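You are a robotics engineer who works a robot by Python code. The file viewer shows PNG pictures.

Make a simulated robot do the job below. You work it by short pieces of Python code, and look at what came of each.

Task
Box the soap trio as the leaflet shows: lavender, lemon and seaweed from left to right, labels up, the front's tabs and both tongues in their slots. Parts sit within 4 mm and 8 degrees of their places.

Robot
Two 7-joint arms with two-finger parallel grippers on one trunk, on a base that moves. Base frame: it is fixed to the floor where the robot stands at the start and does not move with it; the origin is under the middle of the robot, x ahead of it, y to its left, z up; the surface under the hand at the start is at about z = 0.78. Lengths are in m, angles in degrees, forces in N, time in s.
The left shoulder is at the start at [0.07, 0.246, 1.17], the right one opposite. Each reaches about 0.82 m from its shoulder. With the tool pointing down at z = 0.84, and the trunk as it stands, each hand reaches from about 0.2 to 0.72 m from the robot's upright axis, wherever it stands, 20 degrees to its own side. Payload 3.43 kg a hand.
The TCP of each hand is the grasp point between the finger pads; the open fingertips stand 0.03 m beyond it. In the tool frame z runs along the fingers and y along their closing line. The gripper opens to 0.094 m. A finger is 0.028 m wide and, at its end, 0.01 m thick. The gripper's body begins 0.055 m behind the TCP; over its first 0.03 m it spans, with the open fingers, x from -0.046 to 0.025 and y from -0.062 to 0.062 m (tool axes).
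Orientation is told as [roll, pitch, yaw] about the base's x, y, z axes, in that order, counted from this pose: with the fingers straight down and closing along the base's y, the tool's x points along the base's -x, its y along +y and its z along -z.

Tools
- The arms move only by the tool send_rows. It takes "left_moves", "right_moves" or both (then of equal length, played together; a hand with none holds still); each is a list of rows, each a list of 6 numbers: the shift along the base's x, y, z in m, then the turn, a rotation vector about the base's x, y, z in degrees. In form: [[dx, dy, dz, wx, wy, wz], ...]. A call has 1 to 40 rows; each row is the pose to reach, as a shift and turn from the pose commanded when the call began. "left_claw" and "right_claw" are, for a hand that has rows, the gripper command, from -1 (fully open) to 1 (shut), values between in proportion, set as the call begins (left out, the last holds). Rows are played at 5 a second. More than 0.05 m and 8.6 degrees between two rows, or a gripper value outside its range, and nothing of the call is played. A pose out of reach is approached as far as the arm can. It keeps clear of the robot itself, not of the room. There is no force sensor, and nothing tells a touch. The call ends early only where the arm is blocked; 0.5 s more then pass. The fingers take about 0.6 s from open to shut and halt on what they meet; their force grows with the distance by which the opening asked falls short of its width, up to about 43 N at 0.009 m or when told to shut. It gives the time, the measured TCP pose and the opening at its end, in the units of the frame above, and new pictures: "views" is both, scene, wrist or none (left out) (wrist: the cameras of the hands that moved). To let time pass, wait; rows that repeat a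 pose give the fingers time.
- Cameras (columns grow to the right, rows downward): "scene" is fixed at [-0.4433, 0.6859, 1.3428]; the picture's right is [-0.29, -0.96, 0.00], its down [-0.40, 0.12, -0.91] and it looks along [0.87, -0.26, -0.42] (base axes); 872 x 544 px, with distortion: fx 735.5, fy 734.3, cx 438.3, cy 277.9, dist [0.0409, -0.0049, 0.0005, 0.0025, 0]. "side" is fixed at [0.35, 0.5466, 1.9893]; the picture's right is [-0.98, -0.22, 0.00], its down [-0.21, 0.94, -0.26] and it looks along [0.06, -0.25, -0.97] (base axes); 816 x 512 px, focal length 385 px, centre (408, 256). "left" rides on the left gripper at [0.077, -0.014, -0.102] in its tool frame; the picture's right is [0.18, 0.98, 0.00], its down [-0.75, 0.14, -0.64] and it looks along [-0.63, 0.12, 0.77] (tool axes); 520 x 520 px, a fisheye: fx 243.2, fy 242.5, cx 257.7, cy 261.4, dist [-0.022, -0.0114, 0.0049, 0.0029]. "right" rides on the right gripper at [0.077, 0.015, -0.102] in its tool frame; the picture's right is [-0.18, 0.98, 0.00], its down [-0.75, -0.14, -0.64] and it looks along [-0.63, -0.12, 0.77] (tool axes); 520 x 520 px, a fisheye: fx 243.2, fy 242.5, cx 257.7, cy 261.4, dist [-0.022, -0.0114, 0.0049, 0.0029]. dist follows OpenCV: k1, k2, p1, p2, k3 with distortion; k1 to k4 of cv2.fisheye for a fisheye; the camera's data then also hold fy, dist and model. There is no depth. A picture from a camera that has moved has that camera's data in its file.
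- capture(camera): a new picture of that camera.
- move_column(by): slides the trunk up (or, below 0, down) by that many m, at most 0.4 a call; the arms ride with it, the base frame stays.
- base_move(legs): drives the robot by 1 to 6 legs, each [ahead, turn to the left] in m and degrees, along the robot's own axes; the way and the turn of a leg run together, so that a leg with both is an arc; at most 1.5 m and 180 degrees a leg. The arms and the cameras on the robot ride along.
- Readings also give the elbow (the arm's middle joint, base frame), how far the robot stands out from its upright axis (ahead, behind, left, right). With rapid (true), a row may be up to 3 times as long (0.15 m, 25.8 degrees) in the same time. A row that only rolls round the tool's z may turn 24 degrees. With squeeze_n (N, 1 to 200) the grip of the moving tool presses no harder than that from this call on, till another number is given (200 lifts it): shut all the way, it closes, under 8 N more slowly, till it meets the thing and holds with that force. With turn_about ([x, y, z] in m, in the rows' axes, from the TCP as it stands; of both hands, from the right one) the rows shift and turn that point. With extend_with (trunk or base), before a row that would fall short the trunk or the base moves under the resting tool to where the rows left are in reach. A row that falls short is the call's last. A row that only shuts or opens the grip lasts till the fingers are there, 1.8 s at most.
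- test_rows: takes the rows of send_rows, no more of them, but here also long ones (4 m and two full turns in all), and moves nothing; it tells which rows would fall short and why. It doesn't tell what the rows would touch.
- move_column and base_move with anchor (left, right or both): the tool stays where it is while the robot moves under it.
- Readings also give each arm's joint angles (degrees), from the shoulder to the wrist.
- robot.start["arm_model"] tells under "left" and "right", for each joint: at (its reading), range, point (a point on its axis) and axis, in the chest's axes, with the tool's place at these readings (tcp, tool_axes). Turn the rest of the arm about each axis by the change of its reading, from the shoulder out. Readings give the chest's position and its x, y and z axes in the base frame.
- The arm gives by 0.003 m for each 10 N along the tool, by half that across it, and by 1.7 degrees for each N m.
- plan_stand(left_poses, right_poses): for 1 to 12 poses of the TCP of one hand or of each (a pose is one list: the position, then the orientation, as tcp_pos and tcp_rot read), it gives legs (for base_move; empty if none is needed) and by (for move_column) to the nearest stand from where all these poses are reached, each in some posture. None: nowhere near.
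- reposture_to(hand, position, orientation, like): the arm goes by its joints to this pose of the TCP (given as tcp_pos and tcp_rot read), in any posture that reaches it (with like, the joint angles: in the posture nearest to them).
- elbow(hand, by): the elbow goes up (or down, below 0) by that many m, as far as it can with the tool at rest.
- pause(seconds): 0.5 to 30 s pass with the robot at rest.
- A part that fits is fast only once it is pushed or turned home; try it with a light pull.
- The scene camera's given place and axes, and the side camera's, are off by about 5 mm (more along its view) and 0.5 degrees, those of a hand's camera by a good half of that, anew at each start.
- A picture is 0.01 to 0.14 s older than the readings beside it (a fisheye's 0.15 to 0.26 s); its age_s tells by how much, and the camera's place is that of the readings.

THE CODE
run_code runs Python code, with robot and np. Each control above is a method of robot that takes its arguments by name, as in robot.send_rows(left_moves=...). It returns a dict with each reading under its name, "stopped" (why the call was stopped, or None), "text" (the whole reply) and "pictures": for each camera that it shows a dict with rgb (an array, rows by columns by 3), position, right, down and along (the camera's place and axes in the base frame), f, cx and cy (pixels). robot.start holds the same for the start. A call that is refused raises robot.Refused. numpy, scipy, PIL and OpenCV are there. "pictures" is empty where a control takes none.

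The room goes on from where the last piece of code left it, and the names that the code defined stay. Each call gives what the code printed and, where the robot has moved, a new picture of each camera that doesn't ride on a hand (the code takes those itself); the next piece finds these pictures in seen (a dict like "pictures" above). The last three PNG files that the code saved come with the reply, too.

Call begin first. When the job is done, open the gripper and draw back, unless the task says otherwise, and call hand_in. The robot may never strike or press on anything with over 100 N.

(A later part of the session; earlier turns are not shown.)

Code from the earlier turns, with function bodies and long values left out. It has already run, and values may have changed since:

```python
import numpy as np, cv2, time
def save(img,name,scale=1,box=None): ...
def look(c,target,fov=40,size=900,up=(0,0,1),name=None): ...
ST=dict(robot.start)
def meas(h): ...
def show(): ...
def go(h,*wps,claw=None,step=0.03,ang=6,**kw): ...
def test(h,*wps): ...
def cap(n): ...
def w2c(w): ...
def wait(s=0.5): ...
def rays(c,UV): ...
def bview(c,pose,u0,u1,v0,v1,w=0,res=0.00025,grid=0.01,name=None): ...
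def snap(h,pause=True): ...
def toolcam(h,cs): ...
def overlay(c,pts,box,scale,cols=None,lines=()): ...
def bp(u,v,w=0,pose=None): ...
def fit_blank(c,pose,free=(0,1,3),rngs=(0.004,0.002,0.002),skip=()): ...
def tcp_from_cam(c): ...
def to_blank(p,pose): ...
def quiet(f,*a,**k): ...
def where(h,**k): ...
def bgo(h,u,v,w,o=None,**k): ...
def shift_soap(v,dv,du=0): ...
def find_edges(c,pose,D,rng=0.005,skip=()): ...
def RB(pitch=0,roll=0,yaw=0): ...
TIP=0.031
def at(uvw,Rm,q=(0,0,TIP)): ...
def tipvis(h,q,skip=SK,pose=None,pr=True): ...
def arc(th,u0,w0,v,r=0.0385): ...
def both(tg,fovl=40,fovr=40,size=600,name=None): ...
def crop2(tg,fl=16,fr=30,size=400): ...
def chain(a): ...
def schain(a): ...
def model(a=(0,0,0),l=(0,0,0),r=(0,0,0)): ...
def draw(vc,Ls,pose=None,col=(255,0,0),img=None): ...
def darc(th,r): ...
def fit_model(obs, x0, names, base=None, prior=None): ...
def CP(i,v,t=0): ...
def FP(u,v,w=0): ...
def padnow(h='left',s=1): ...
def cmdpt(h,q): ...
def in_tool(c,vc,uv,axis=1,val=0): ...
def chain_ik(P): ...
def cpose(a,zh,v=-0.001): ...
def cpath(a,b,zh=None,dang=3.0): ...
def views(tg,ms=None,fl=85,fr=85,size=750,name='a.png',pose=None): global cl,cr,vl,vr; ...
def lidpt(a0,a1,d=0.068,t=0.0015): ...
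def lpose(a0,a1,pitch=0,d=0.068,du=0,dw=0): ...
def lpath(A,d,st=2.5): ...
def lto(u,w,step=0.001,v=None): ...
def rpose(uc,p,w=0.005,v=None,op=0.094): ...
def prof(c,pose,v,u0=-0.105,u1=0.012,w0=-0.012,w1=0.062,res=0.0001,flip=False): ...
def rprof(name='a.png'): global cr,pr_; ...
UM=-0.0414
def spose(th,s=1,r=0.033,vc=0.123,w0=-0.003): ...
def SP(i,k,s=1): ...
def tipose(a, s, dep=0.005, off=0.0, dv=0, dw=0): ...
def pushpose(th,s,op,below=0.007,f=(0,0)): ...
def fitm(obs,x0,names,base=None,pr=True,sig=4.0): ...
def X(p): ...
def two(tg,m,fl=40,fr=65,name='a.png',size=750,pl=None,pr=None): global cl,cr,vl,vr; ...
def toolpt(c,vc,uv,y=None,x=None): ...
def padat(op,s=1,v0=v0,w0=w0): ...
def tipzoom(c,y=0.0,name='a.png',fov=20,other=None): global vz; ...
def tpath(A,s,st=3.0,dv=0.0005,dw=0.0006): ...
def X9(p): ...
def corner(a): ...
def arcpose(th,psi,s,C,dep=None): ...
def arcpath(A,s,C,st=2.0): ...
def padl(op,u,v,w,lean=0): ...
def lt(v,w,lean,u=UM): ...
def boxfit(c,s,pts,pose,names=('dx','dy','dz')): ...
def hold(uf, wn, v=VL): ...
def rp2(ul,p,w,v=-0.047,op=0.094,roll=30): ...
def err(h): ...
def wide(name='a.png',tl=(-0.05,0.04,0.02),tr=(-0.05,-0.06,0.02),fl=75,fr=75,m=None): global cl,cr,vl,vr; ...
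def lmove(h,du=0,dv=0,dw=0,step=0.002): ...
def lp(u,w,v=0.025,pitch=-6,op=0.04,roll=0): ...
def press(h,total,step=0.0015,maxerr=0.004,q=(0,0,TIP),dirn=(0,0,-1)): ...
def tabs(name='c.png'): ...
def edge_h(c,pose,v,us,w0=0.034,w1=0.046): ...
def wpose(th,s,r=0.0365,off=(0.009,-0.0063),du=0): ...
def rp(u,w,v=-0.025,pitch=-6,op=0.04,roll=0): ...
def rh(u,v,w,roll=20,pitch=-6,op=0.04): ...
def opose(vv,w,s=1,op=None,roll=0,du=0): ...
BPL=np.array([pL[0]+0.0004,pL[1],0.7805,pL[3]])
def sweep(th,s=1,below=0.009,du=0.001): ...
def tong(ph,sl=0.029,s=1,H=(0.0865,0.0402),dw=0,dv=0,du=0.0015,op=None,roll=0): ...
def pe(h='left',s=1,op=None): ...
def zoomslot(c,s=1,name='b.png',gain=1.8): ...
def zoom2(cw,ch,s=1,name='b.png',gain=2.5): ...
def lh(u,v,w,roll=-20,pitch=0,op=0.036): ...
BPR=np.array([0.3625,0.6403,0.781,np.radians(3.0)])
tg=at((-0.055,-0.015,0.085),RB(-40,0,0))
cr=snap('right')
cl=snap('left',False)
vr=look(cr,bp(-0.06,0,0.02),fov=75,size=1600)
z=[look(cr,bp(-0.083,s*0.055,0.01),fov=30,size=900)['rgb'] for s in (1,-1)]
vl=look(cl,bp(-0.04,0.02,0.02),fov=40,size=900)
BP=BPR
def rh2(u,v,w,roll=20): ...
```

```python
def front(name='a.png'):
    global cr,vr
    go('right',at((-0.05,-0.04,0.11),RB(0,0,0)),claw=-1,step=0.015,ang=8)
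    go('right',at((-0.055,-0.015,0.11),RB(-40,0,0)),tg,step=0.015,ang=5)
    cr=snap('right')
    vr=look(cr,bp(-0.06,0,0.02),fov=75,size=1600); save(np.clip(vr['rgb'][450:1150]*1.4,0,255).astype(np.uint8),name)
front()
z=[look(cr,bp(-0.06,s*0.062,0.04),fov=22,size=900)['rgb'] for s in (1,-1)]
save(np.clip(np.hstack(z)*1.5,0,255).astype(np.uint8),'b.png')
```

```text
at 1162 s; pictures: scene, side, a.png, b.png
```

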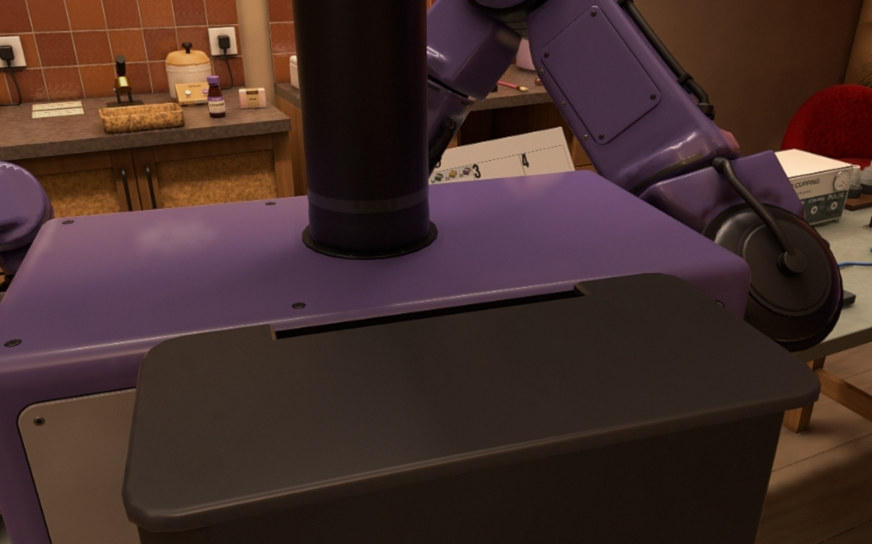

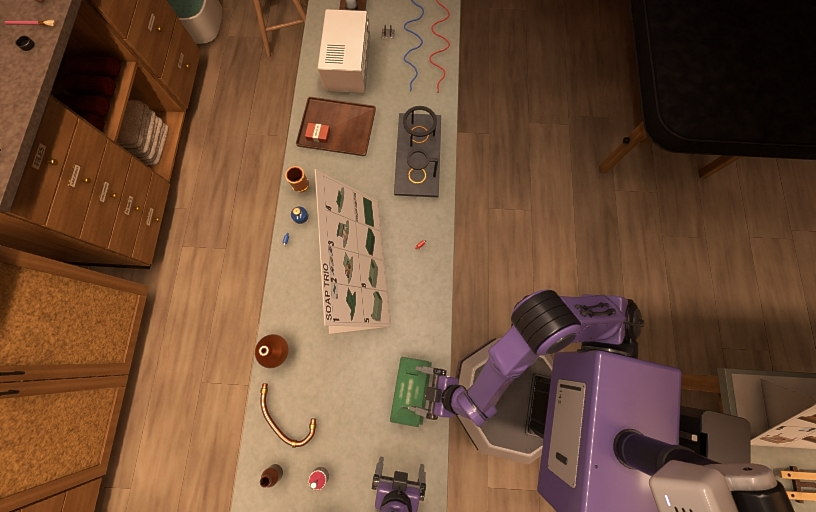

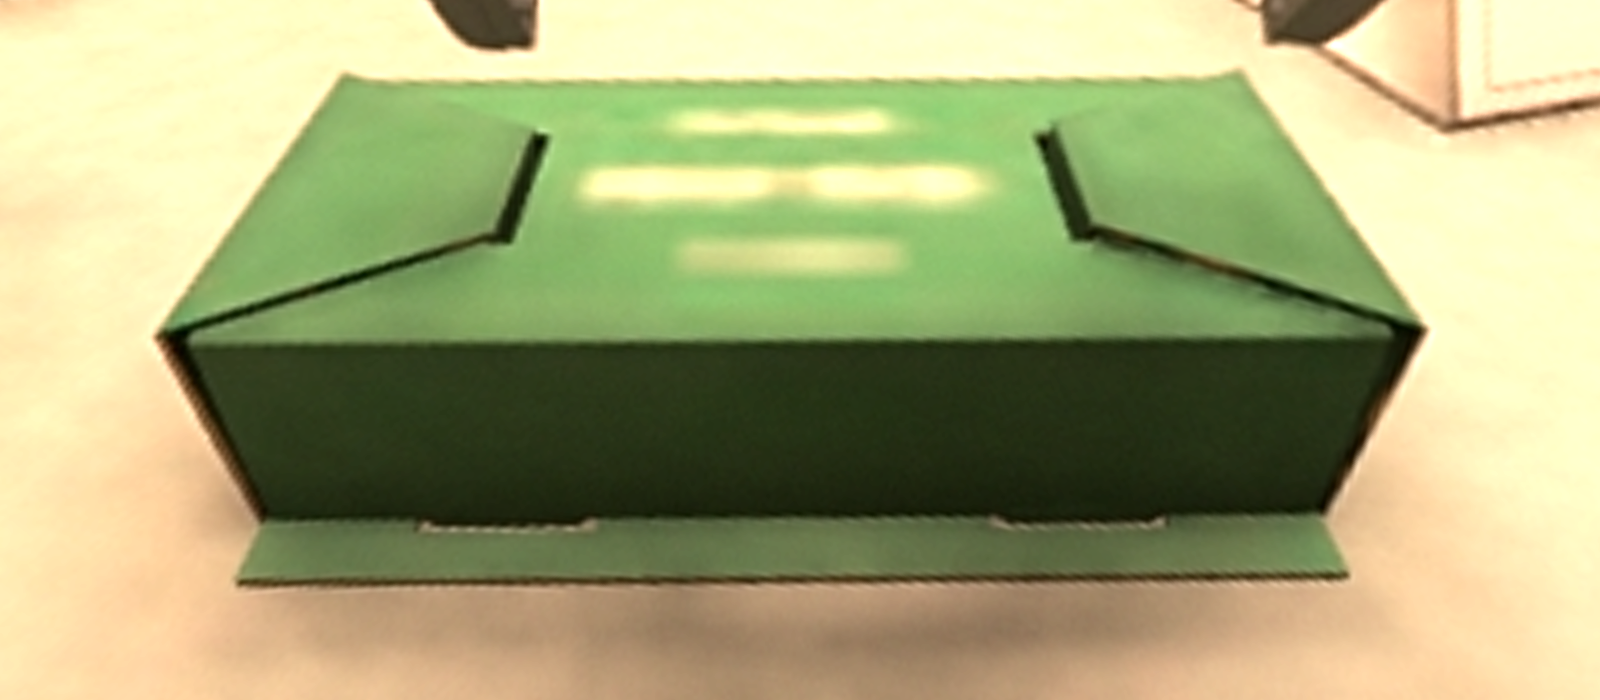

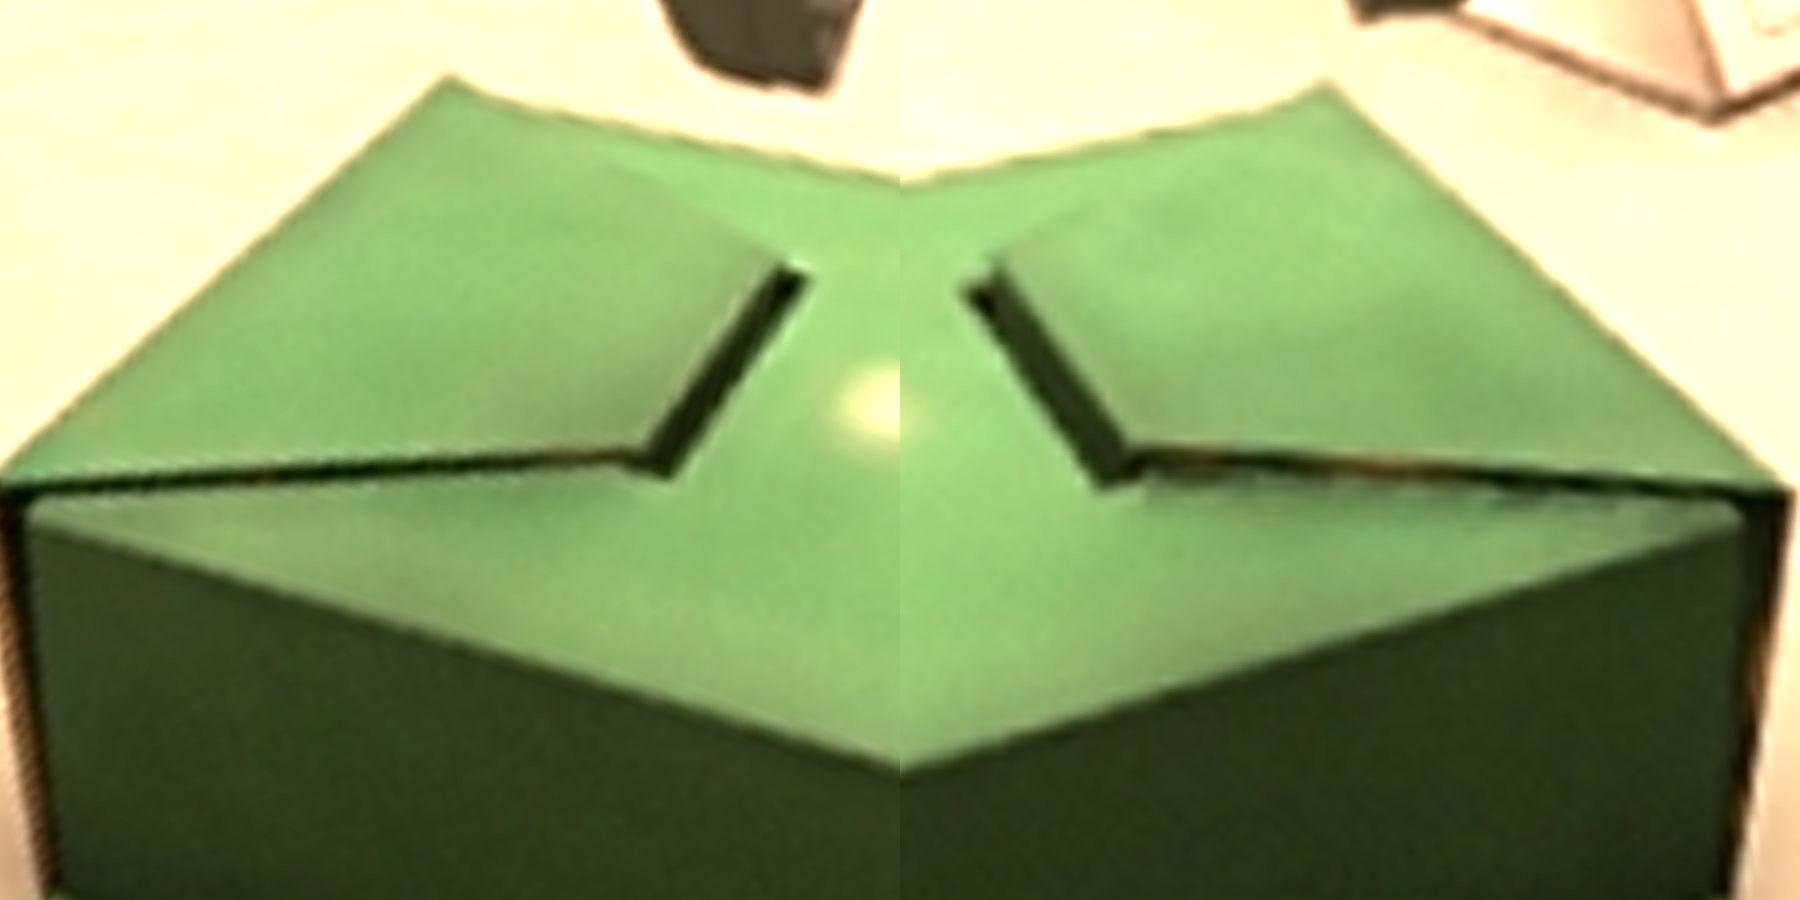

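```python
go('right',at((-0.055,-0.015,0.11),RB(-40,0,0)),at((-0.05,-0.04,0.11),RB(0,0,0)),step=0.015,ang=5)
go('right',rh2(UM,-0.061,0.08),claw=w2c(0.024),step=0.012,ang=8)
go('right',rh2(UM-0.001,-0.061,0.046),step=0.005)
q=(0.0135,0,TIP)
def pm(h,q): return np.round(to_blank(meas(h)[0]+meas(h)[1]@np.array(q),BP)*1000,1)
for v,w in ((-0.0615,0.0435),(-0.0625,0.0415),(-0.064,0.040),(-0.0655,0.039),(-0.066,0.038)):
    go('right',rh2(UM-0.001,v,w),step=0.001); print(v,w,pm('right',q))
wait(3)
wide(tl=(-0.04,-0.05,0.04),tr=(-0.04,-0.05,0.04),fl=18,fr=50,name='b.png')
lmove('right',dw=0.008,dv=-0.001,step=0.001); lmove('right',dw=0.03,step=0.005)
front()
z=[look(cr,bp(-0.06,s*0.062,0.04),fov=22,size=900)['rgb'] for s in (1,-1)]
save(np.clip(np.hstack(z)*1.5,0,255).astype(np.uint8),'c.png')
```

```text
-0.0615 0.0435 [-42.  -60.5  44.4]
-0.0625 0.0415 [-42.1 -60.7  41.7]
-0.064 0.04 [-42.5 -61.9  41.1]
-0.0655 0.039 [-41.  -62.1  40.8]
-0.066 0.038 [-41.  -62.4  40.7]
at 1187 s; pictures: scene, side, b.png, a.png, c.png
```

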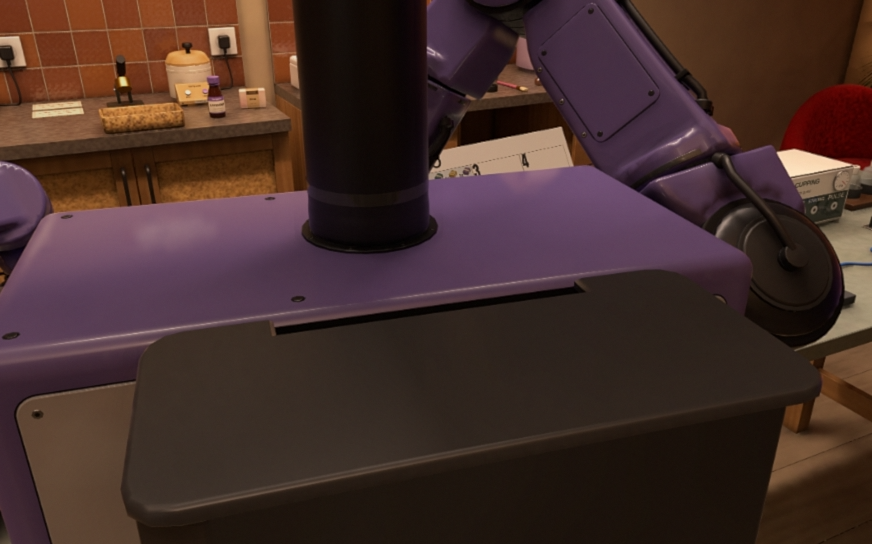

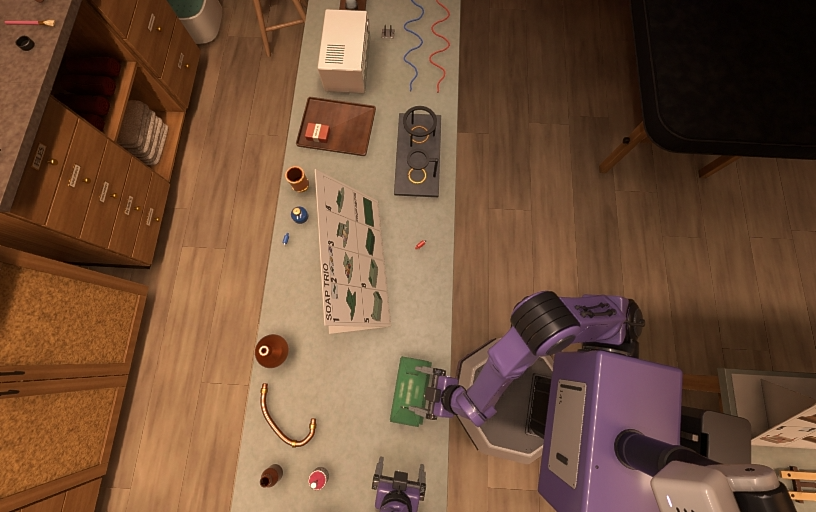

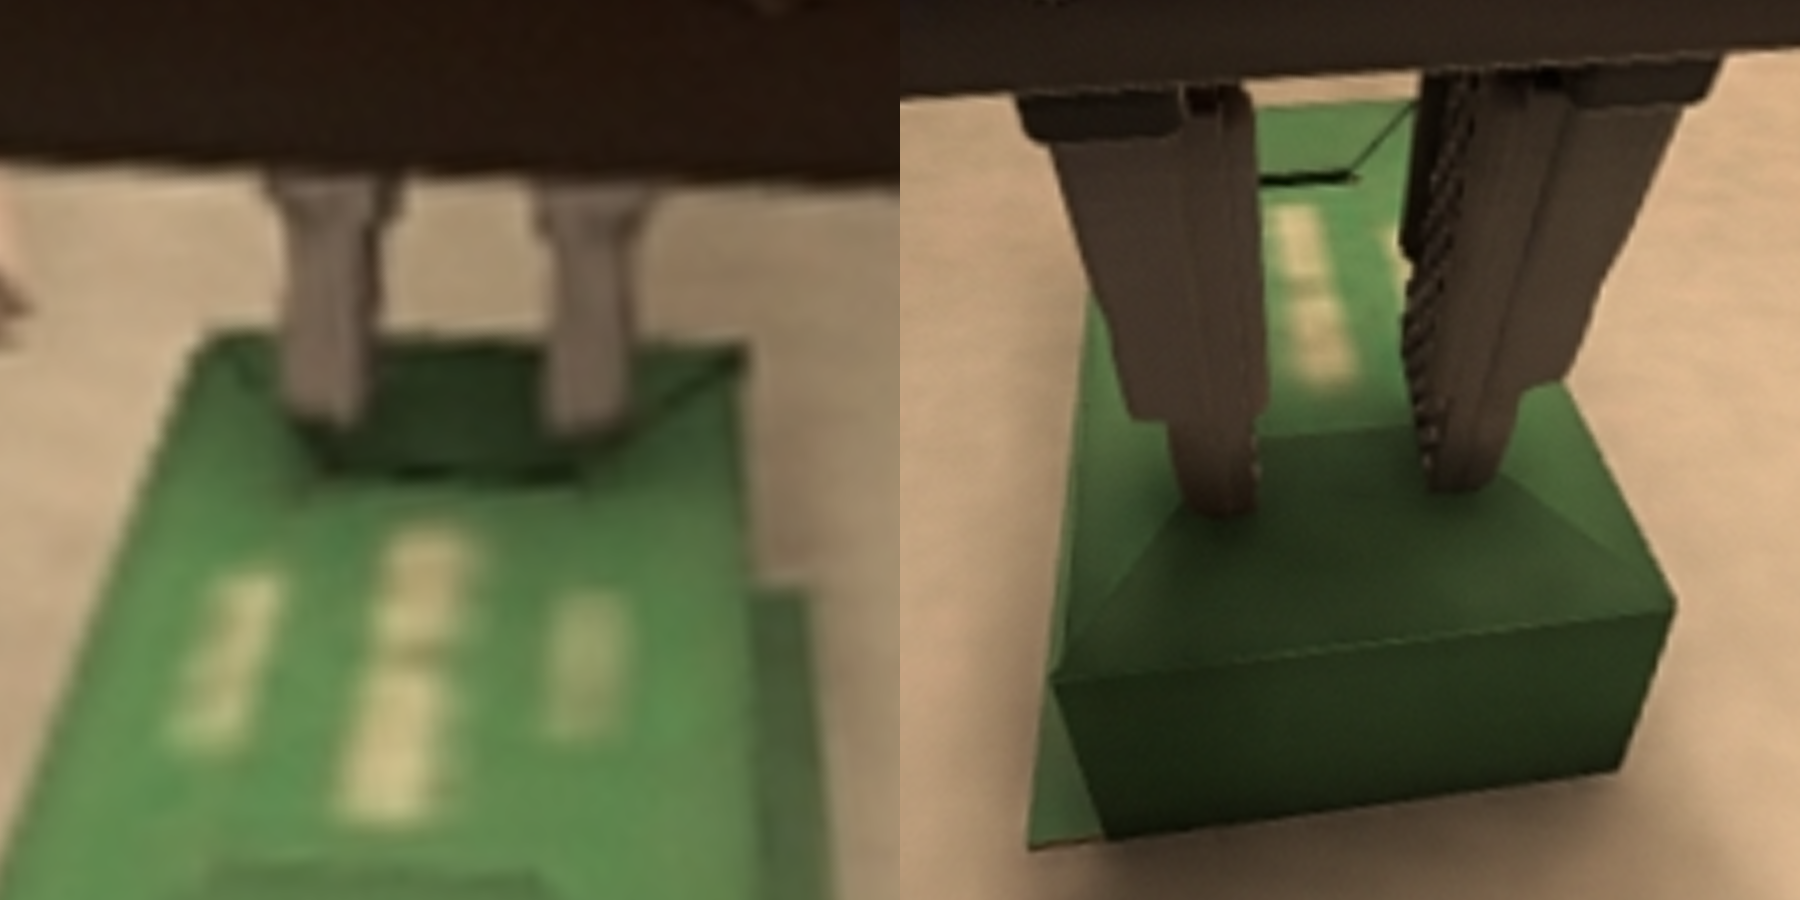

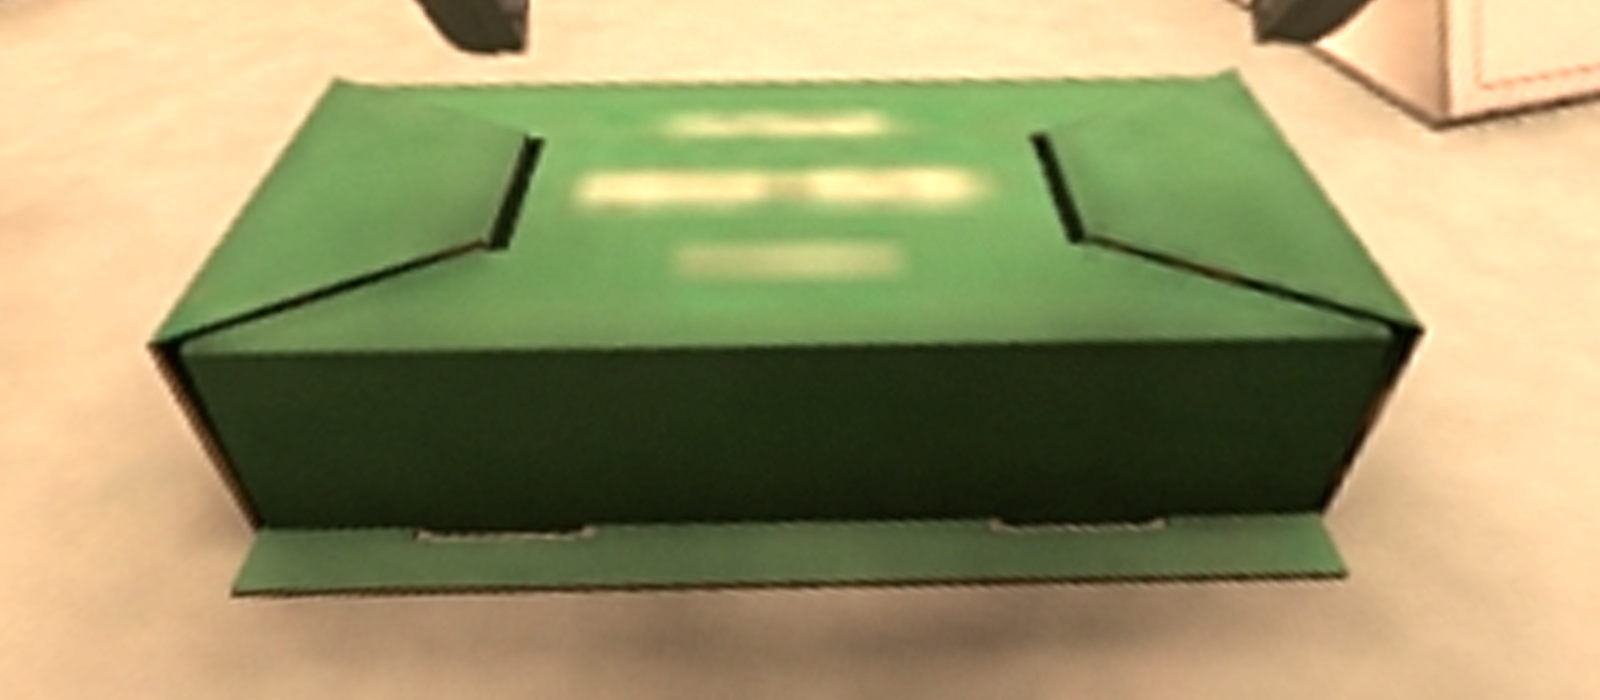

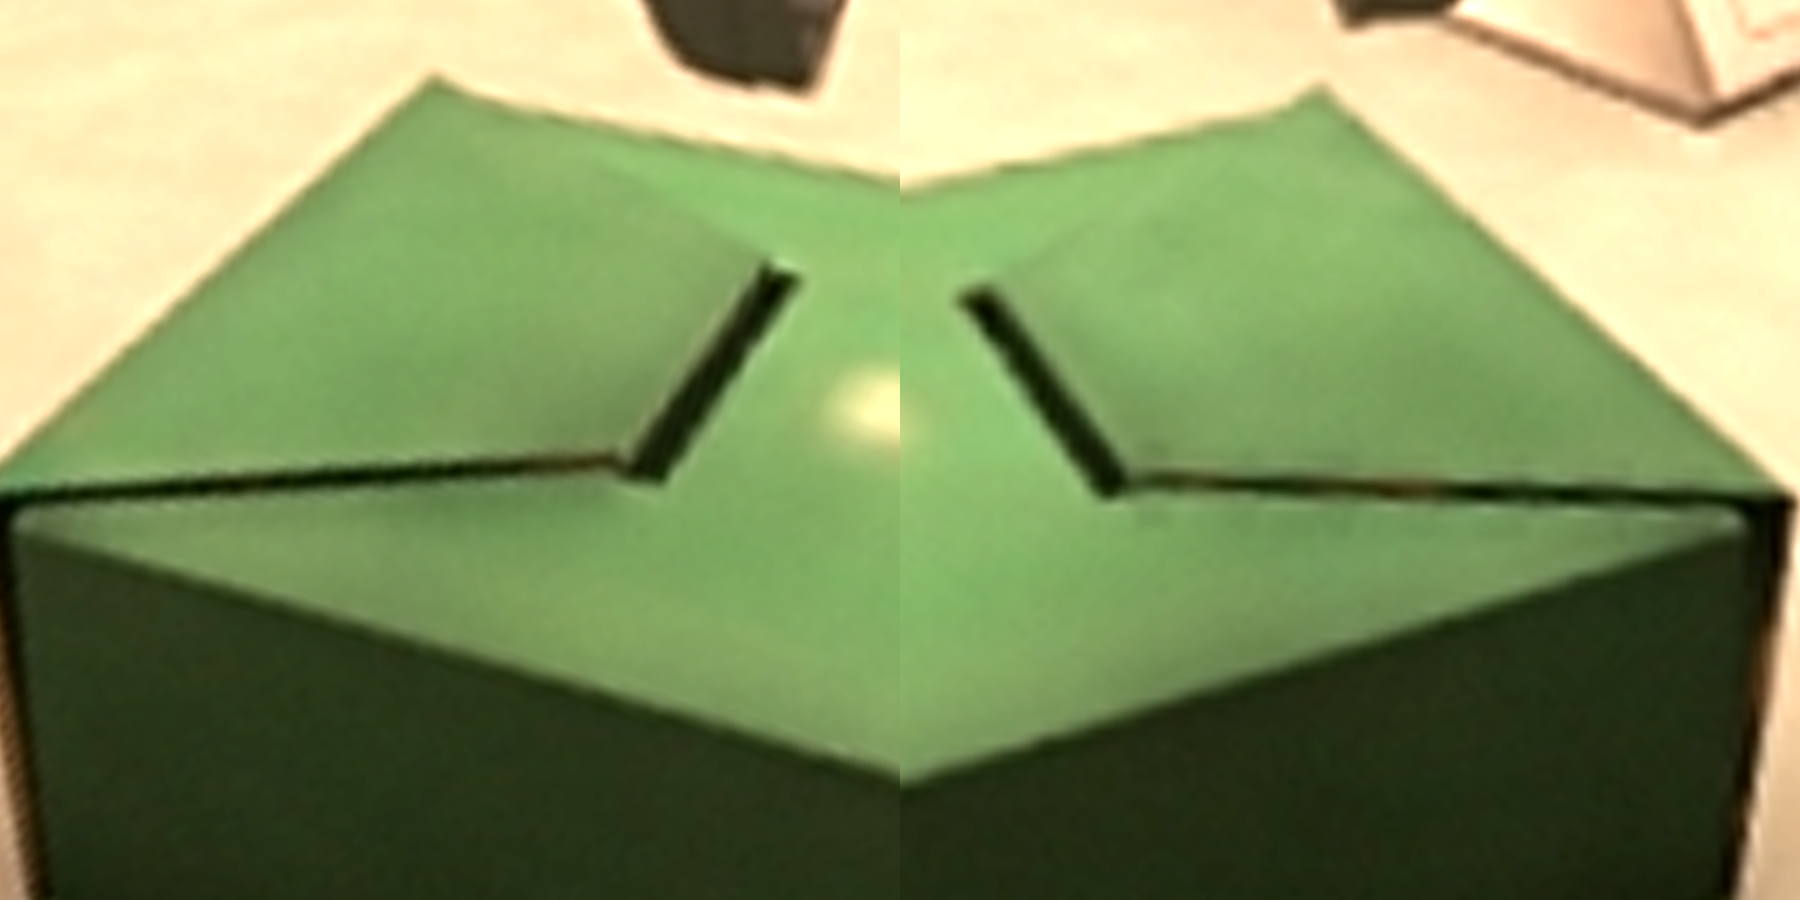

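```python
z0=np.hstack([look(cr,bp(-0.06,s*0.062,0.03),fov=32,size=700)['rgb'] for s in (1,-1)])
wait(30); cr=snap('right',False)
z1=np.hstack([look(cr,bp(-0.06,s*0.062,0.03),fov=32,size=700)['rgb'] for s in (1,-1)])
save(np.clip(np.vstack([z0,z1])*1.5,0,255).astype(np.uint8),'a.png')
go('right',at((-0.055,-0.015,0.12),RB(-40,0,0)),at((-0.05,-0.06,0.15),RB(0,0,0)),step=0.02,ang=6)
go('right',at((-0.10,-0.16,0.17),RB(0,0,30)),claw=-1,step=0.02,ang=6)
BP=BPL; go('left',at((-0.10,0.19,0.17),RB(0,-10,-90)),claw=-1,step=0.02,ang=6); BP=BPR
wait(2)
s0=robot.start['pictures'].get('side'); s1=cap('side')
if s0 is not None: save(np.hstack([s0['rgb'][:,200:500],s1['rgb'][:,200:500]]),'b.png',scale=2.4)
wide(tl=(-0.04,0.0,0.02),tr=(-0.04,0.0,0.02),fl=45,fr=45,name='c.png')
show()
```

```text
left [0.2531 0.8335 0.9837] [-0.1, -10.2, -86.7] w 0.0933 j [101.7, 71.6, 85.3, 127.8, -46.6, -101.2, 0.8] elb [0.0426, 1.1275, 1.15] err mm [-0.3  0.9  2.7]
right [0.2711 0.4772 0.9797] [-0.5, 0.4, 33.1] w 0.0939 j [133.6, 38.9, 51.0, 119.5, -40.9, -81.6, 54.3] elb [0.1075, 0.2069, 1.2827] err mm [ 0.1  1.9 -2.3]
t 1225.7 base [-0.147, 0.6193, -0.2] chest [-0.1463, 0.6188, 1.1298] stopped None
at 1226 s; pictures: scene, side, a.png, b.png, c.png
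```

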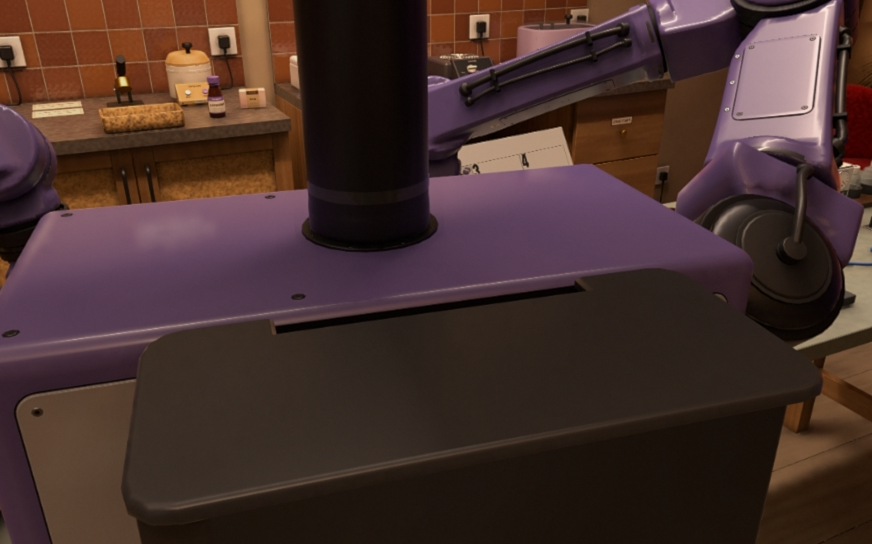

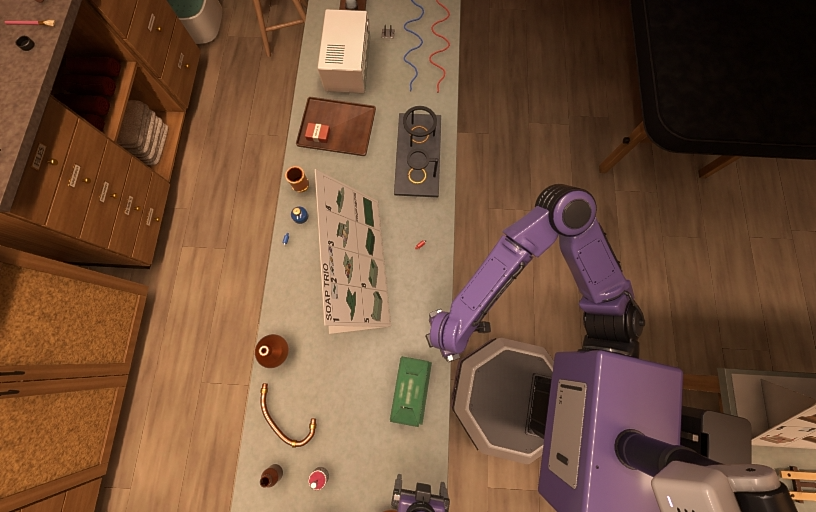

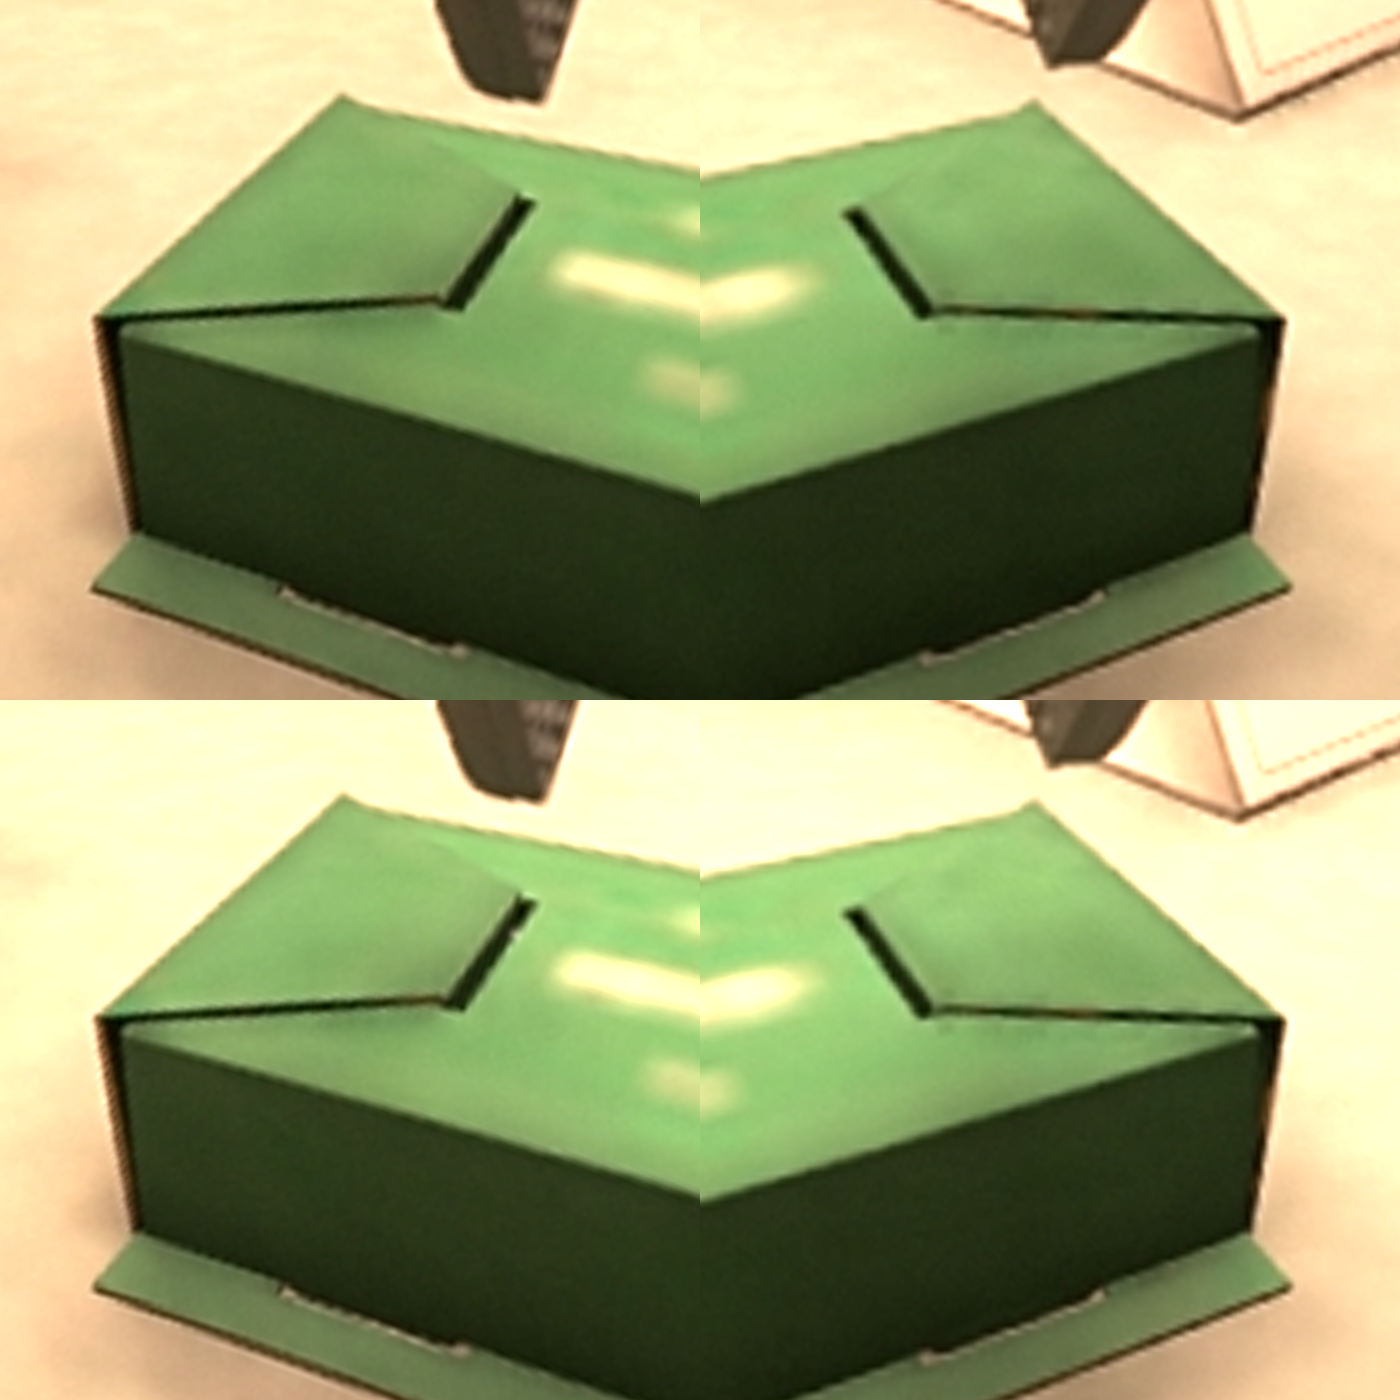

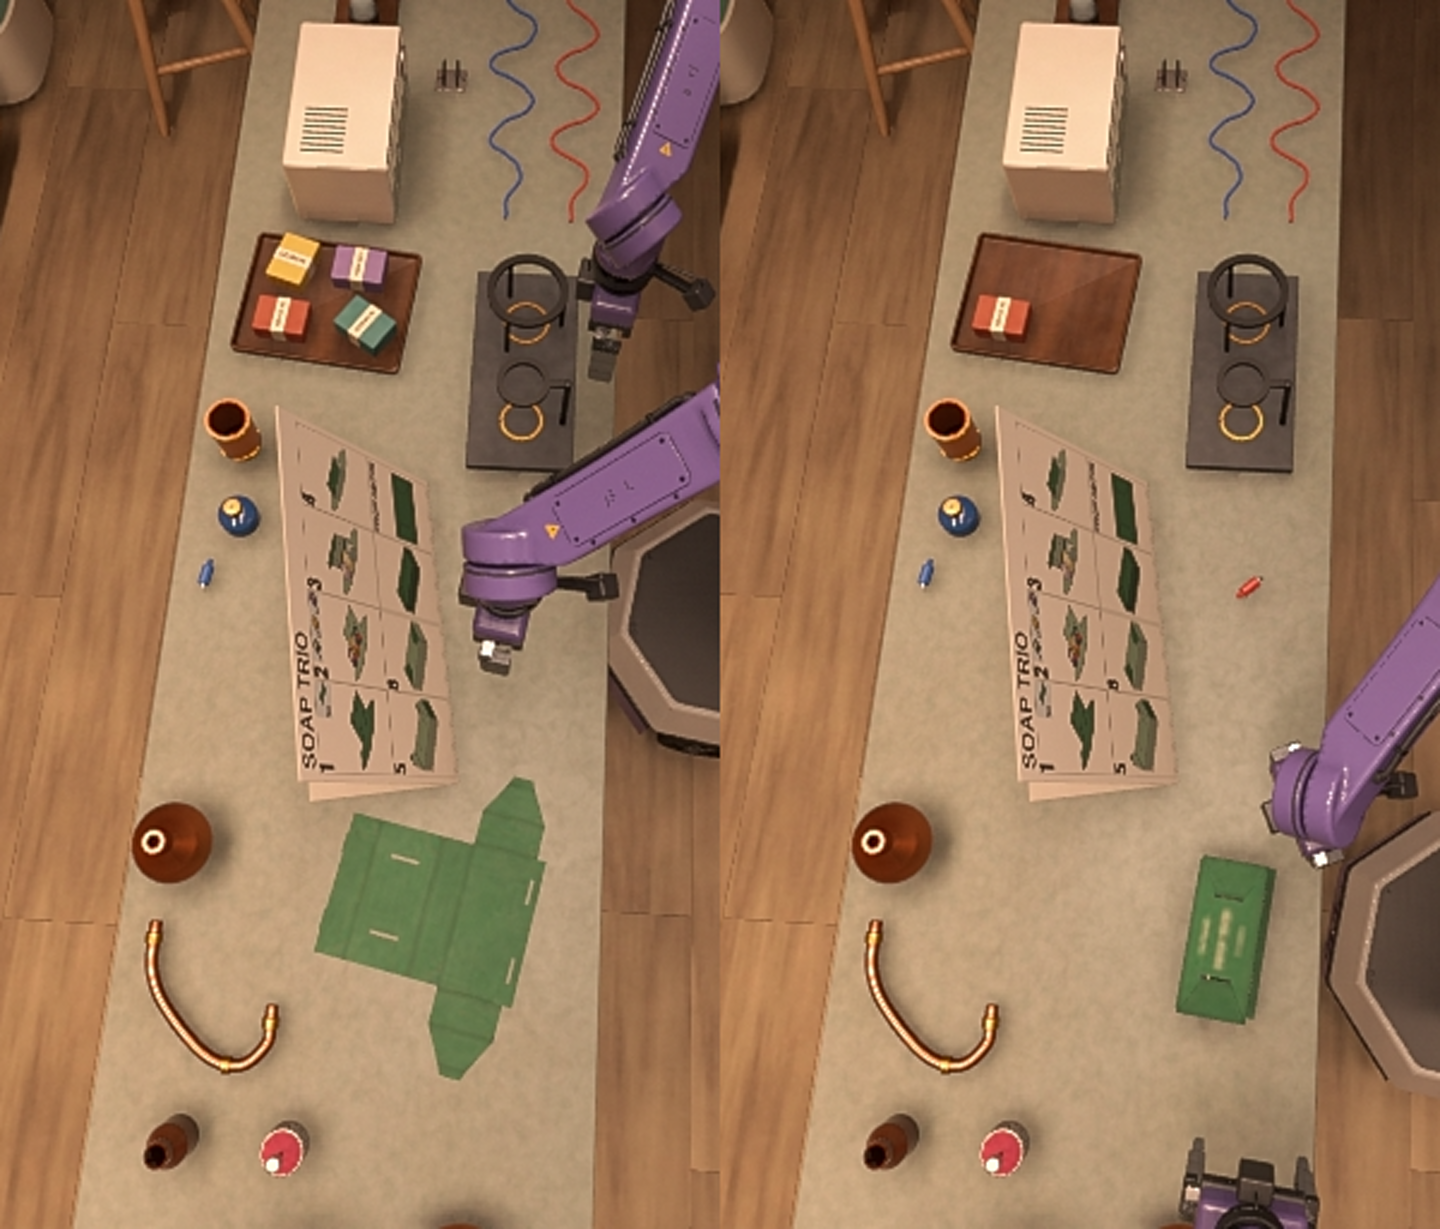

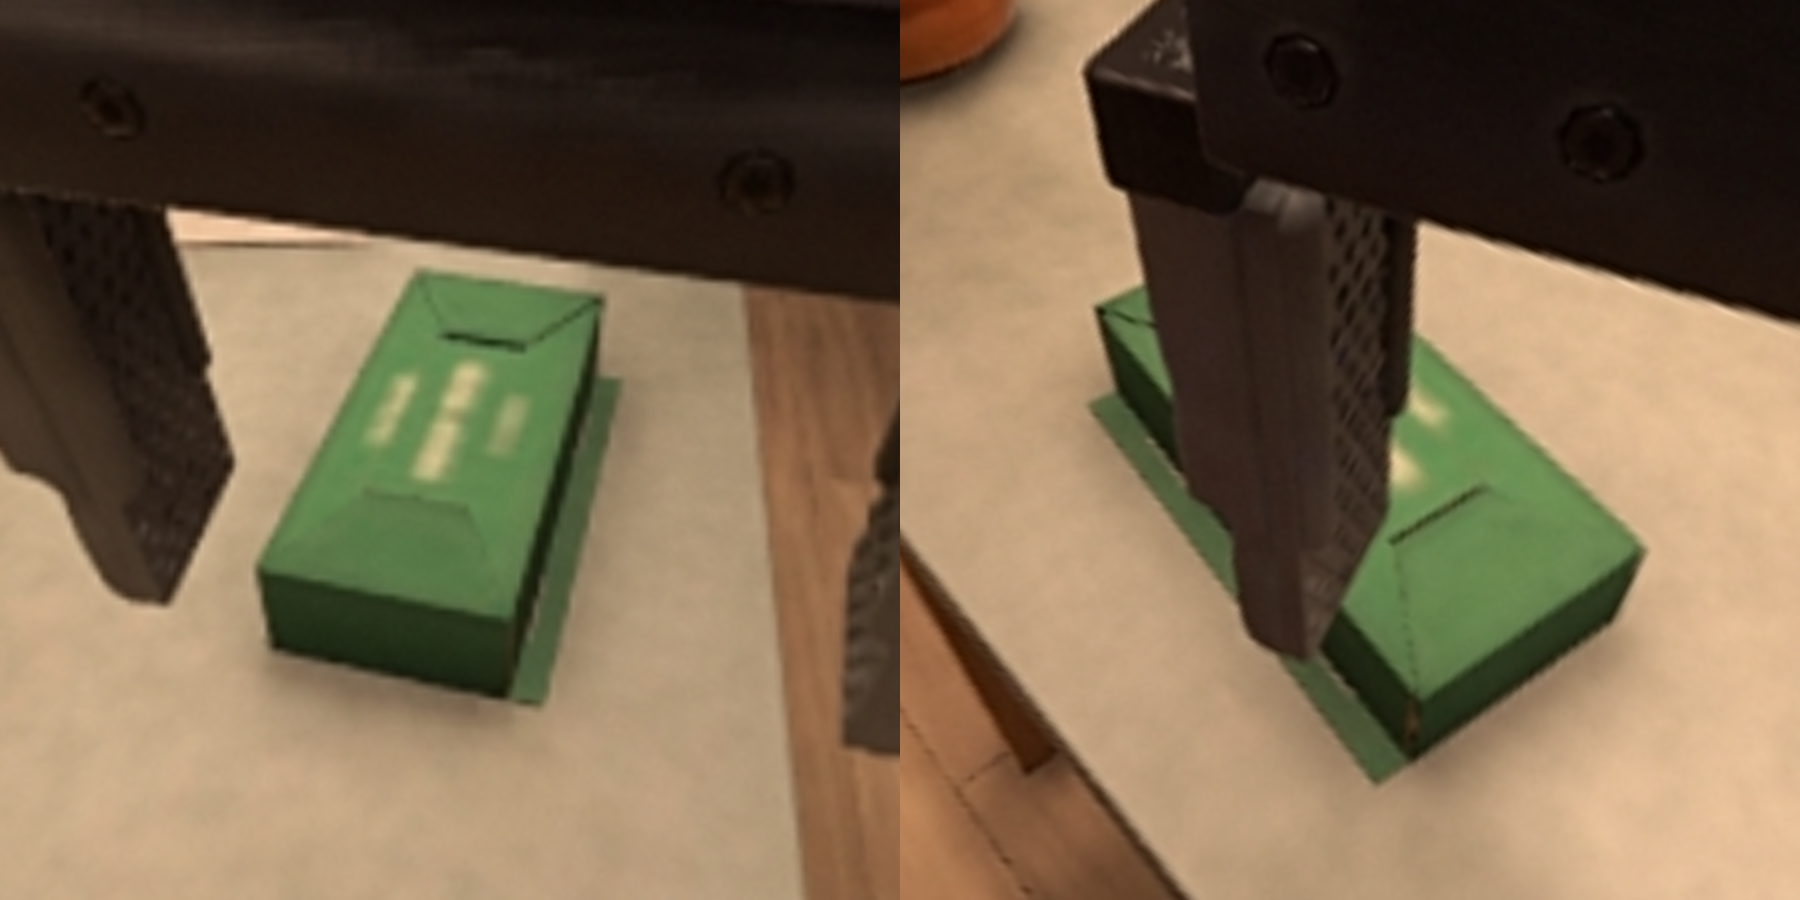

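Request:
hand_in()

```text
Handed in.
```

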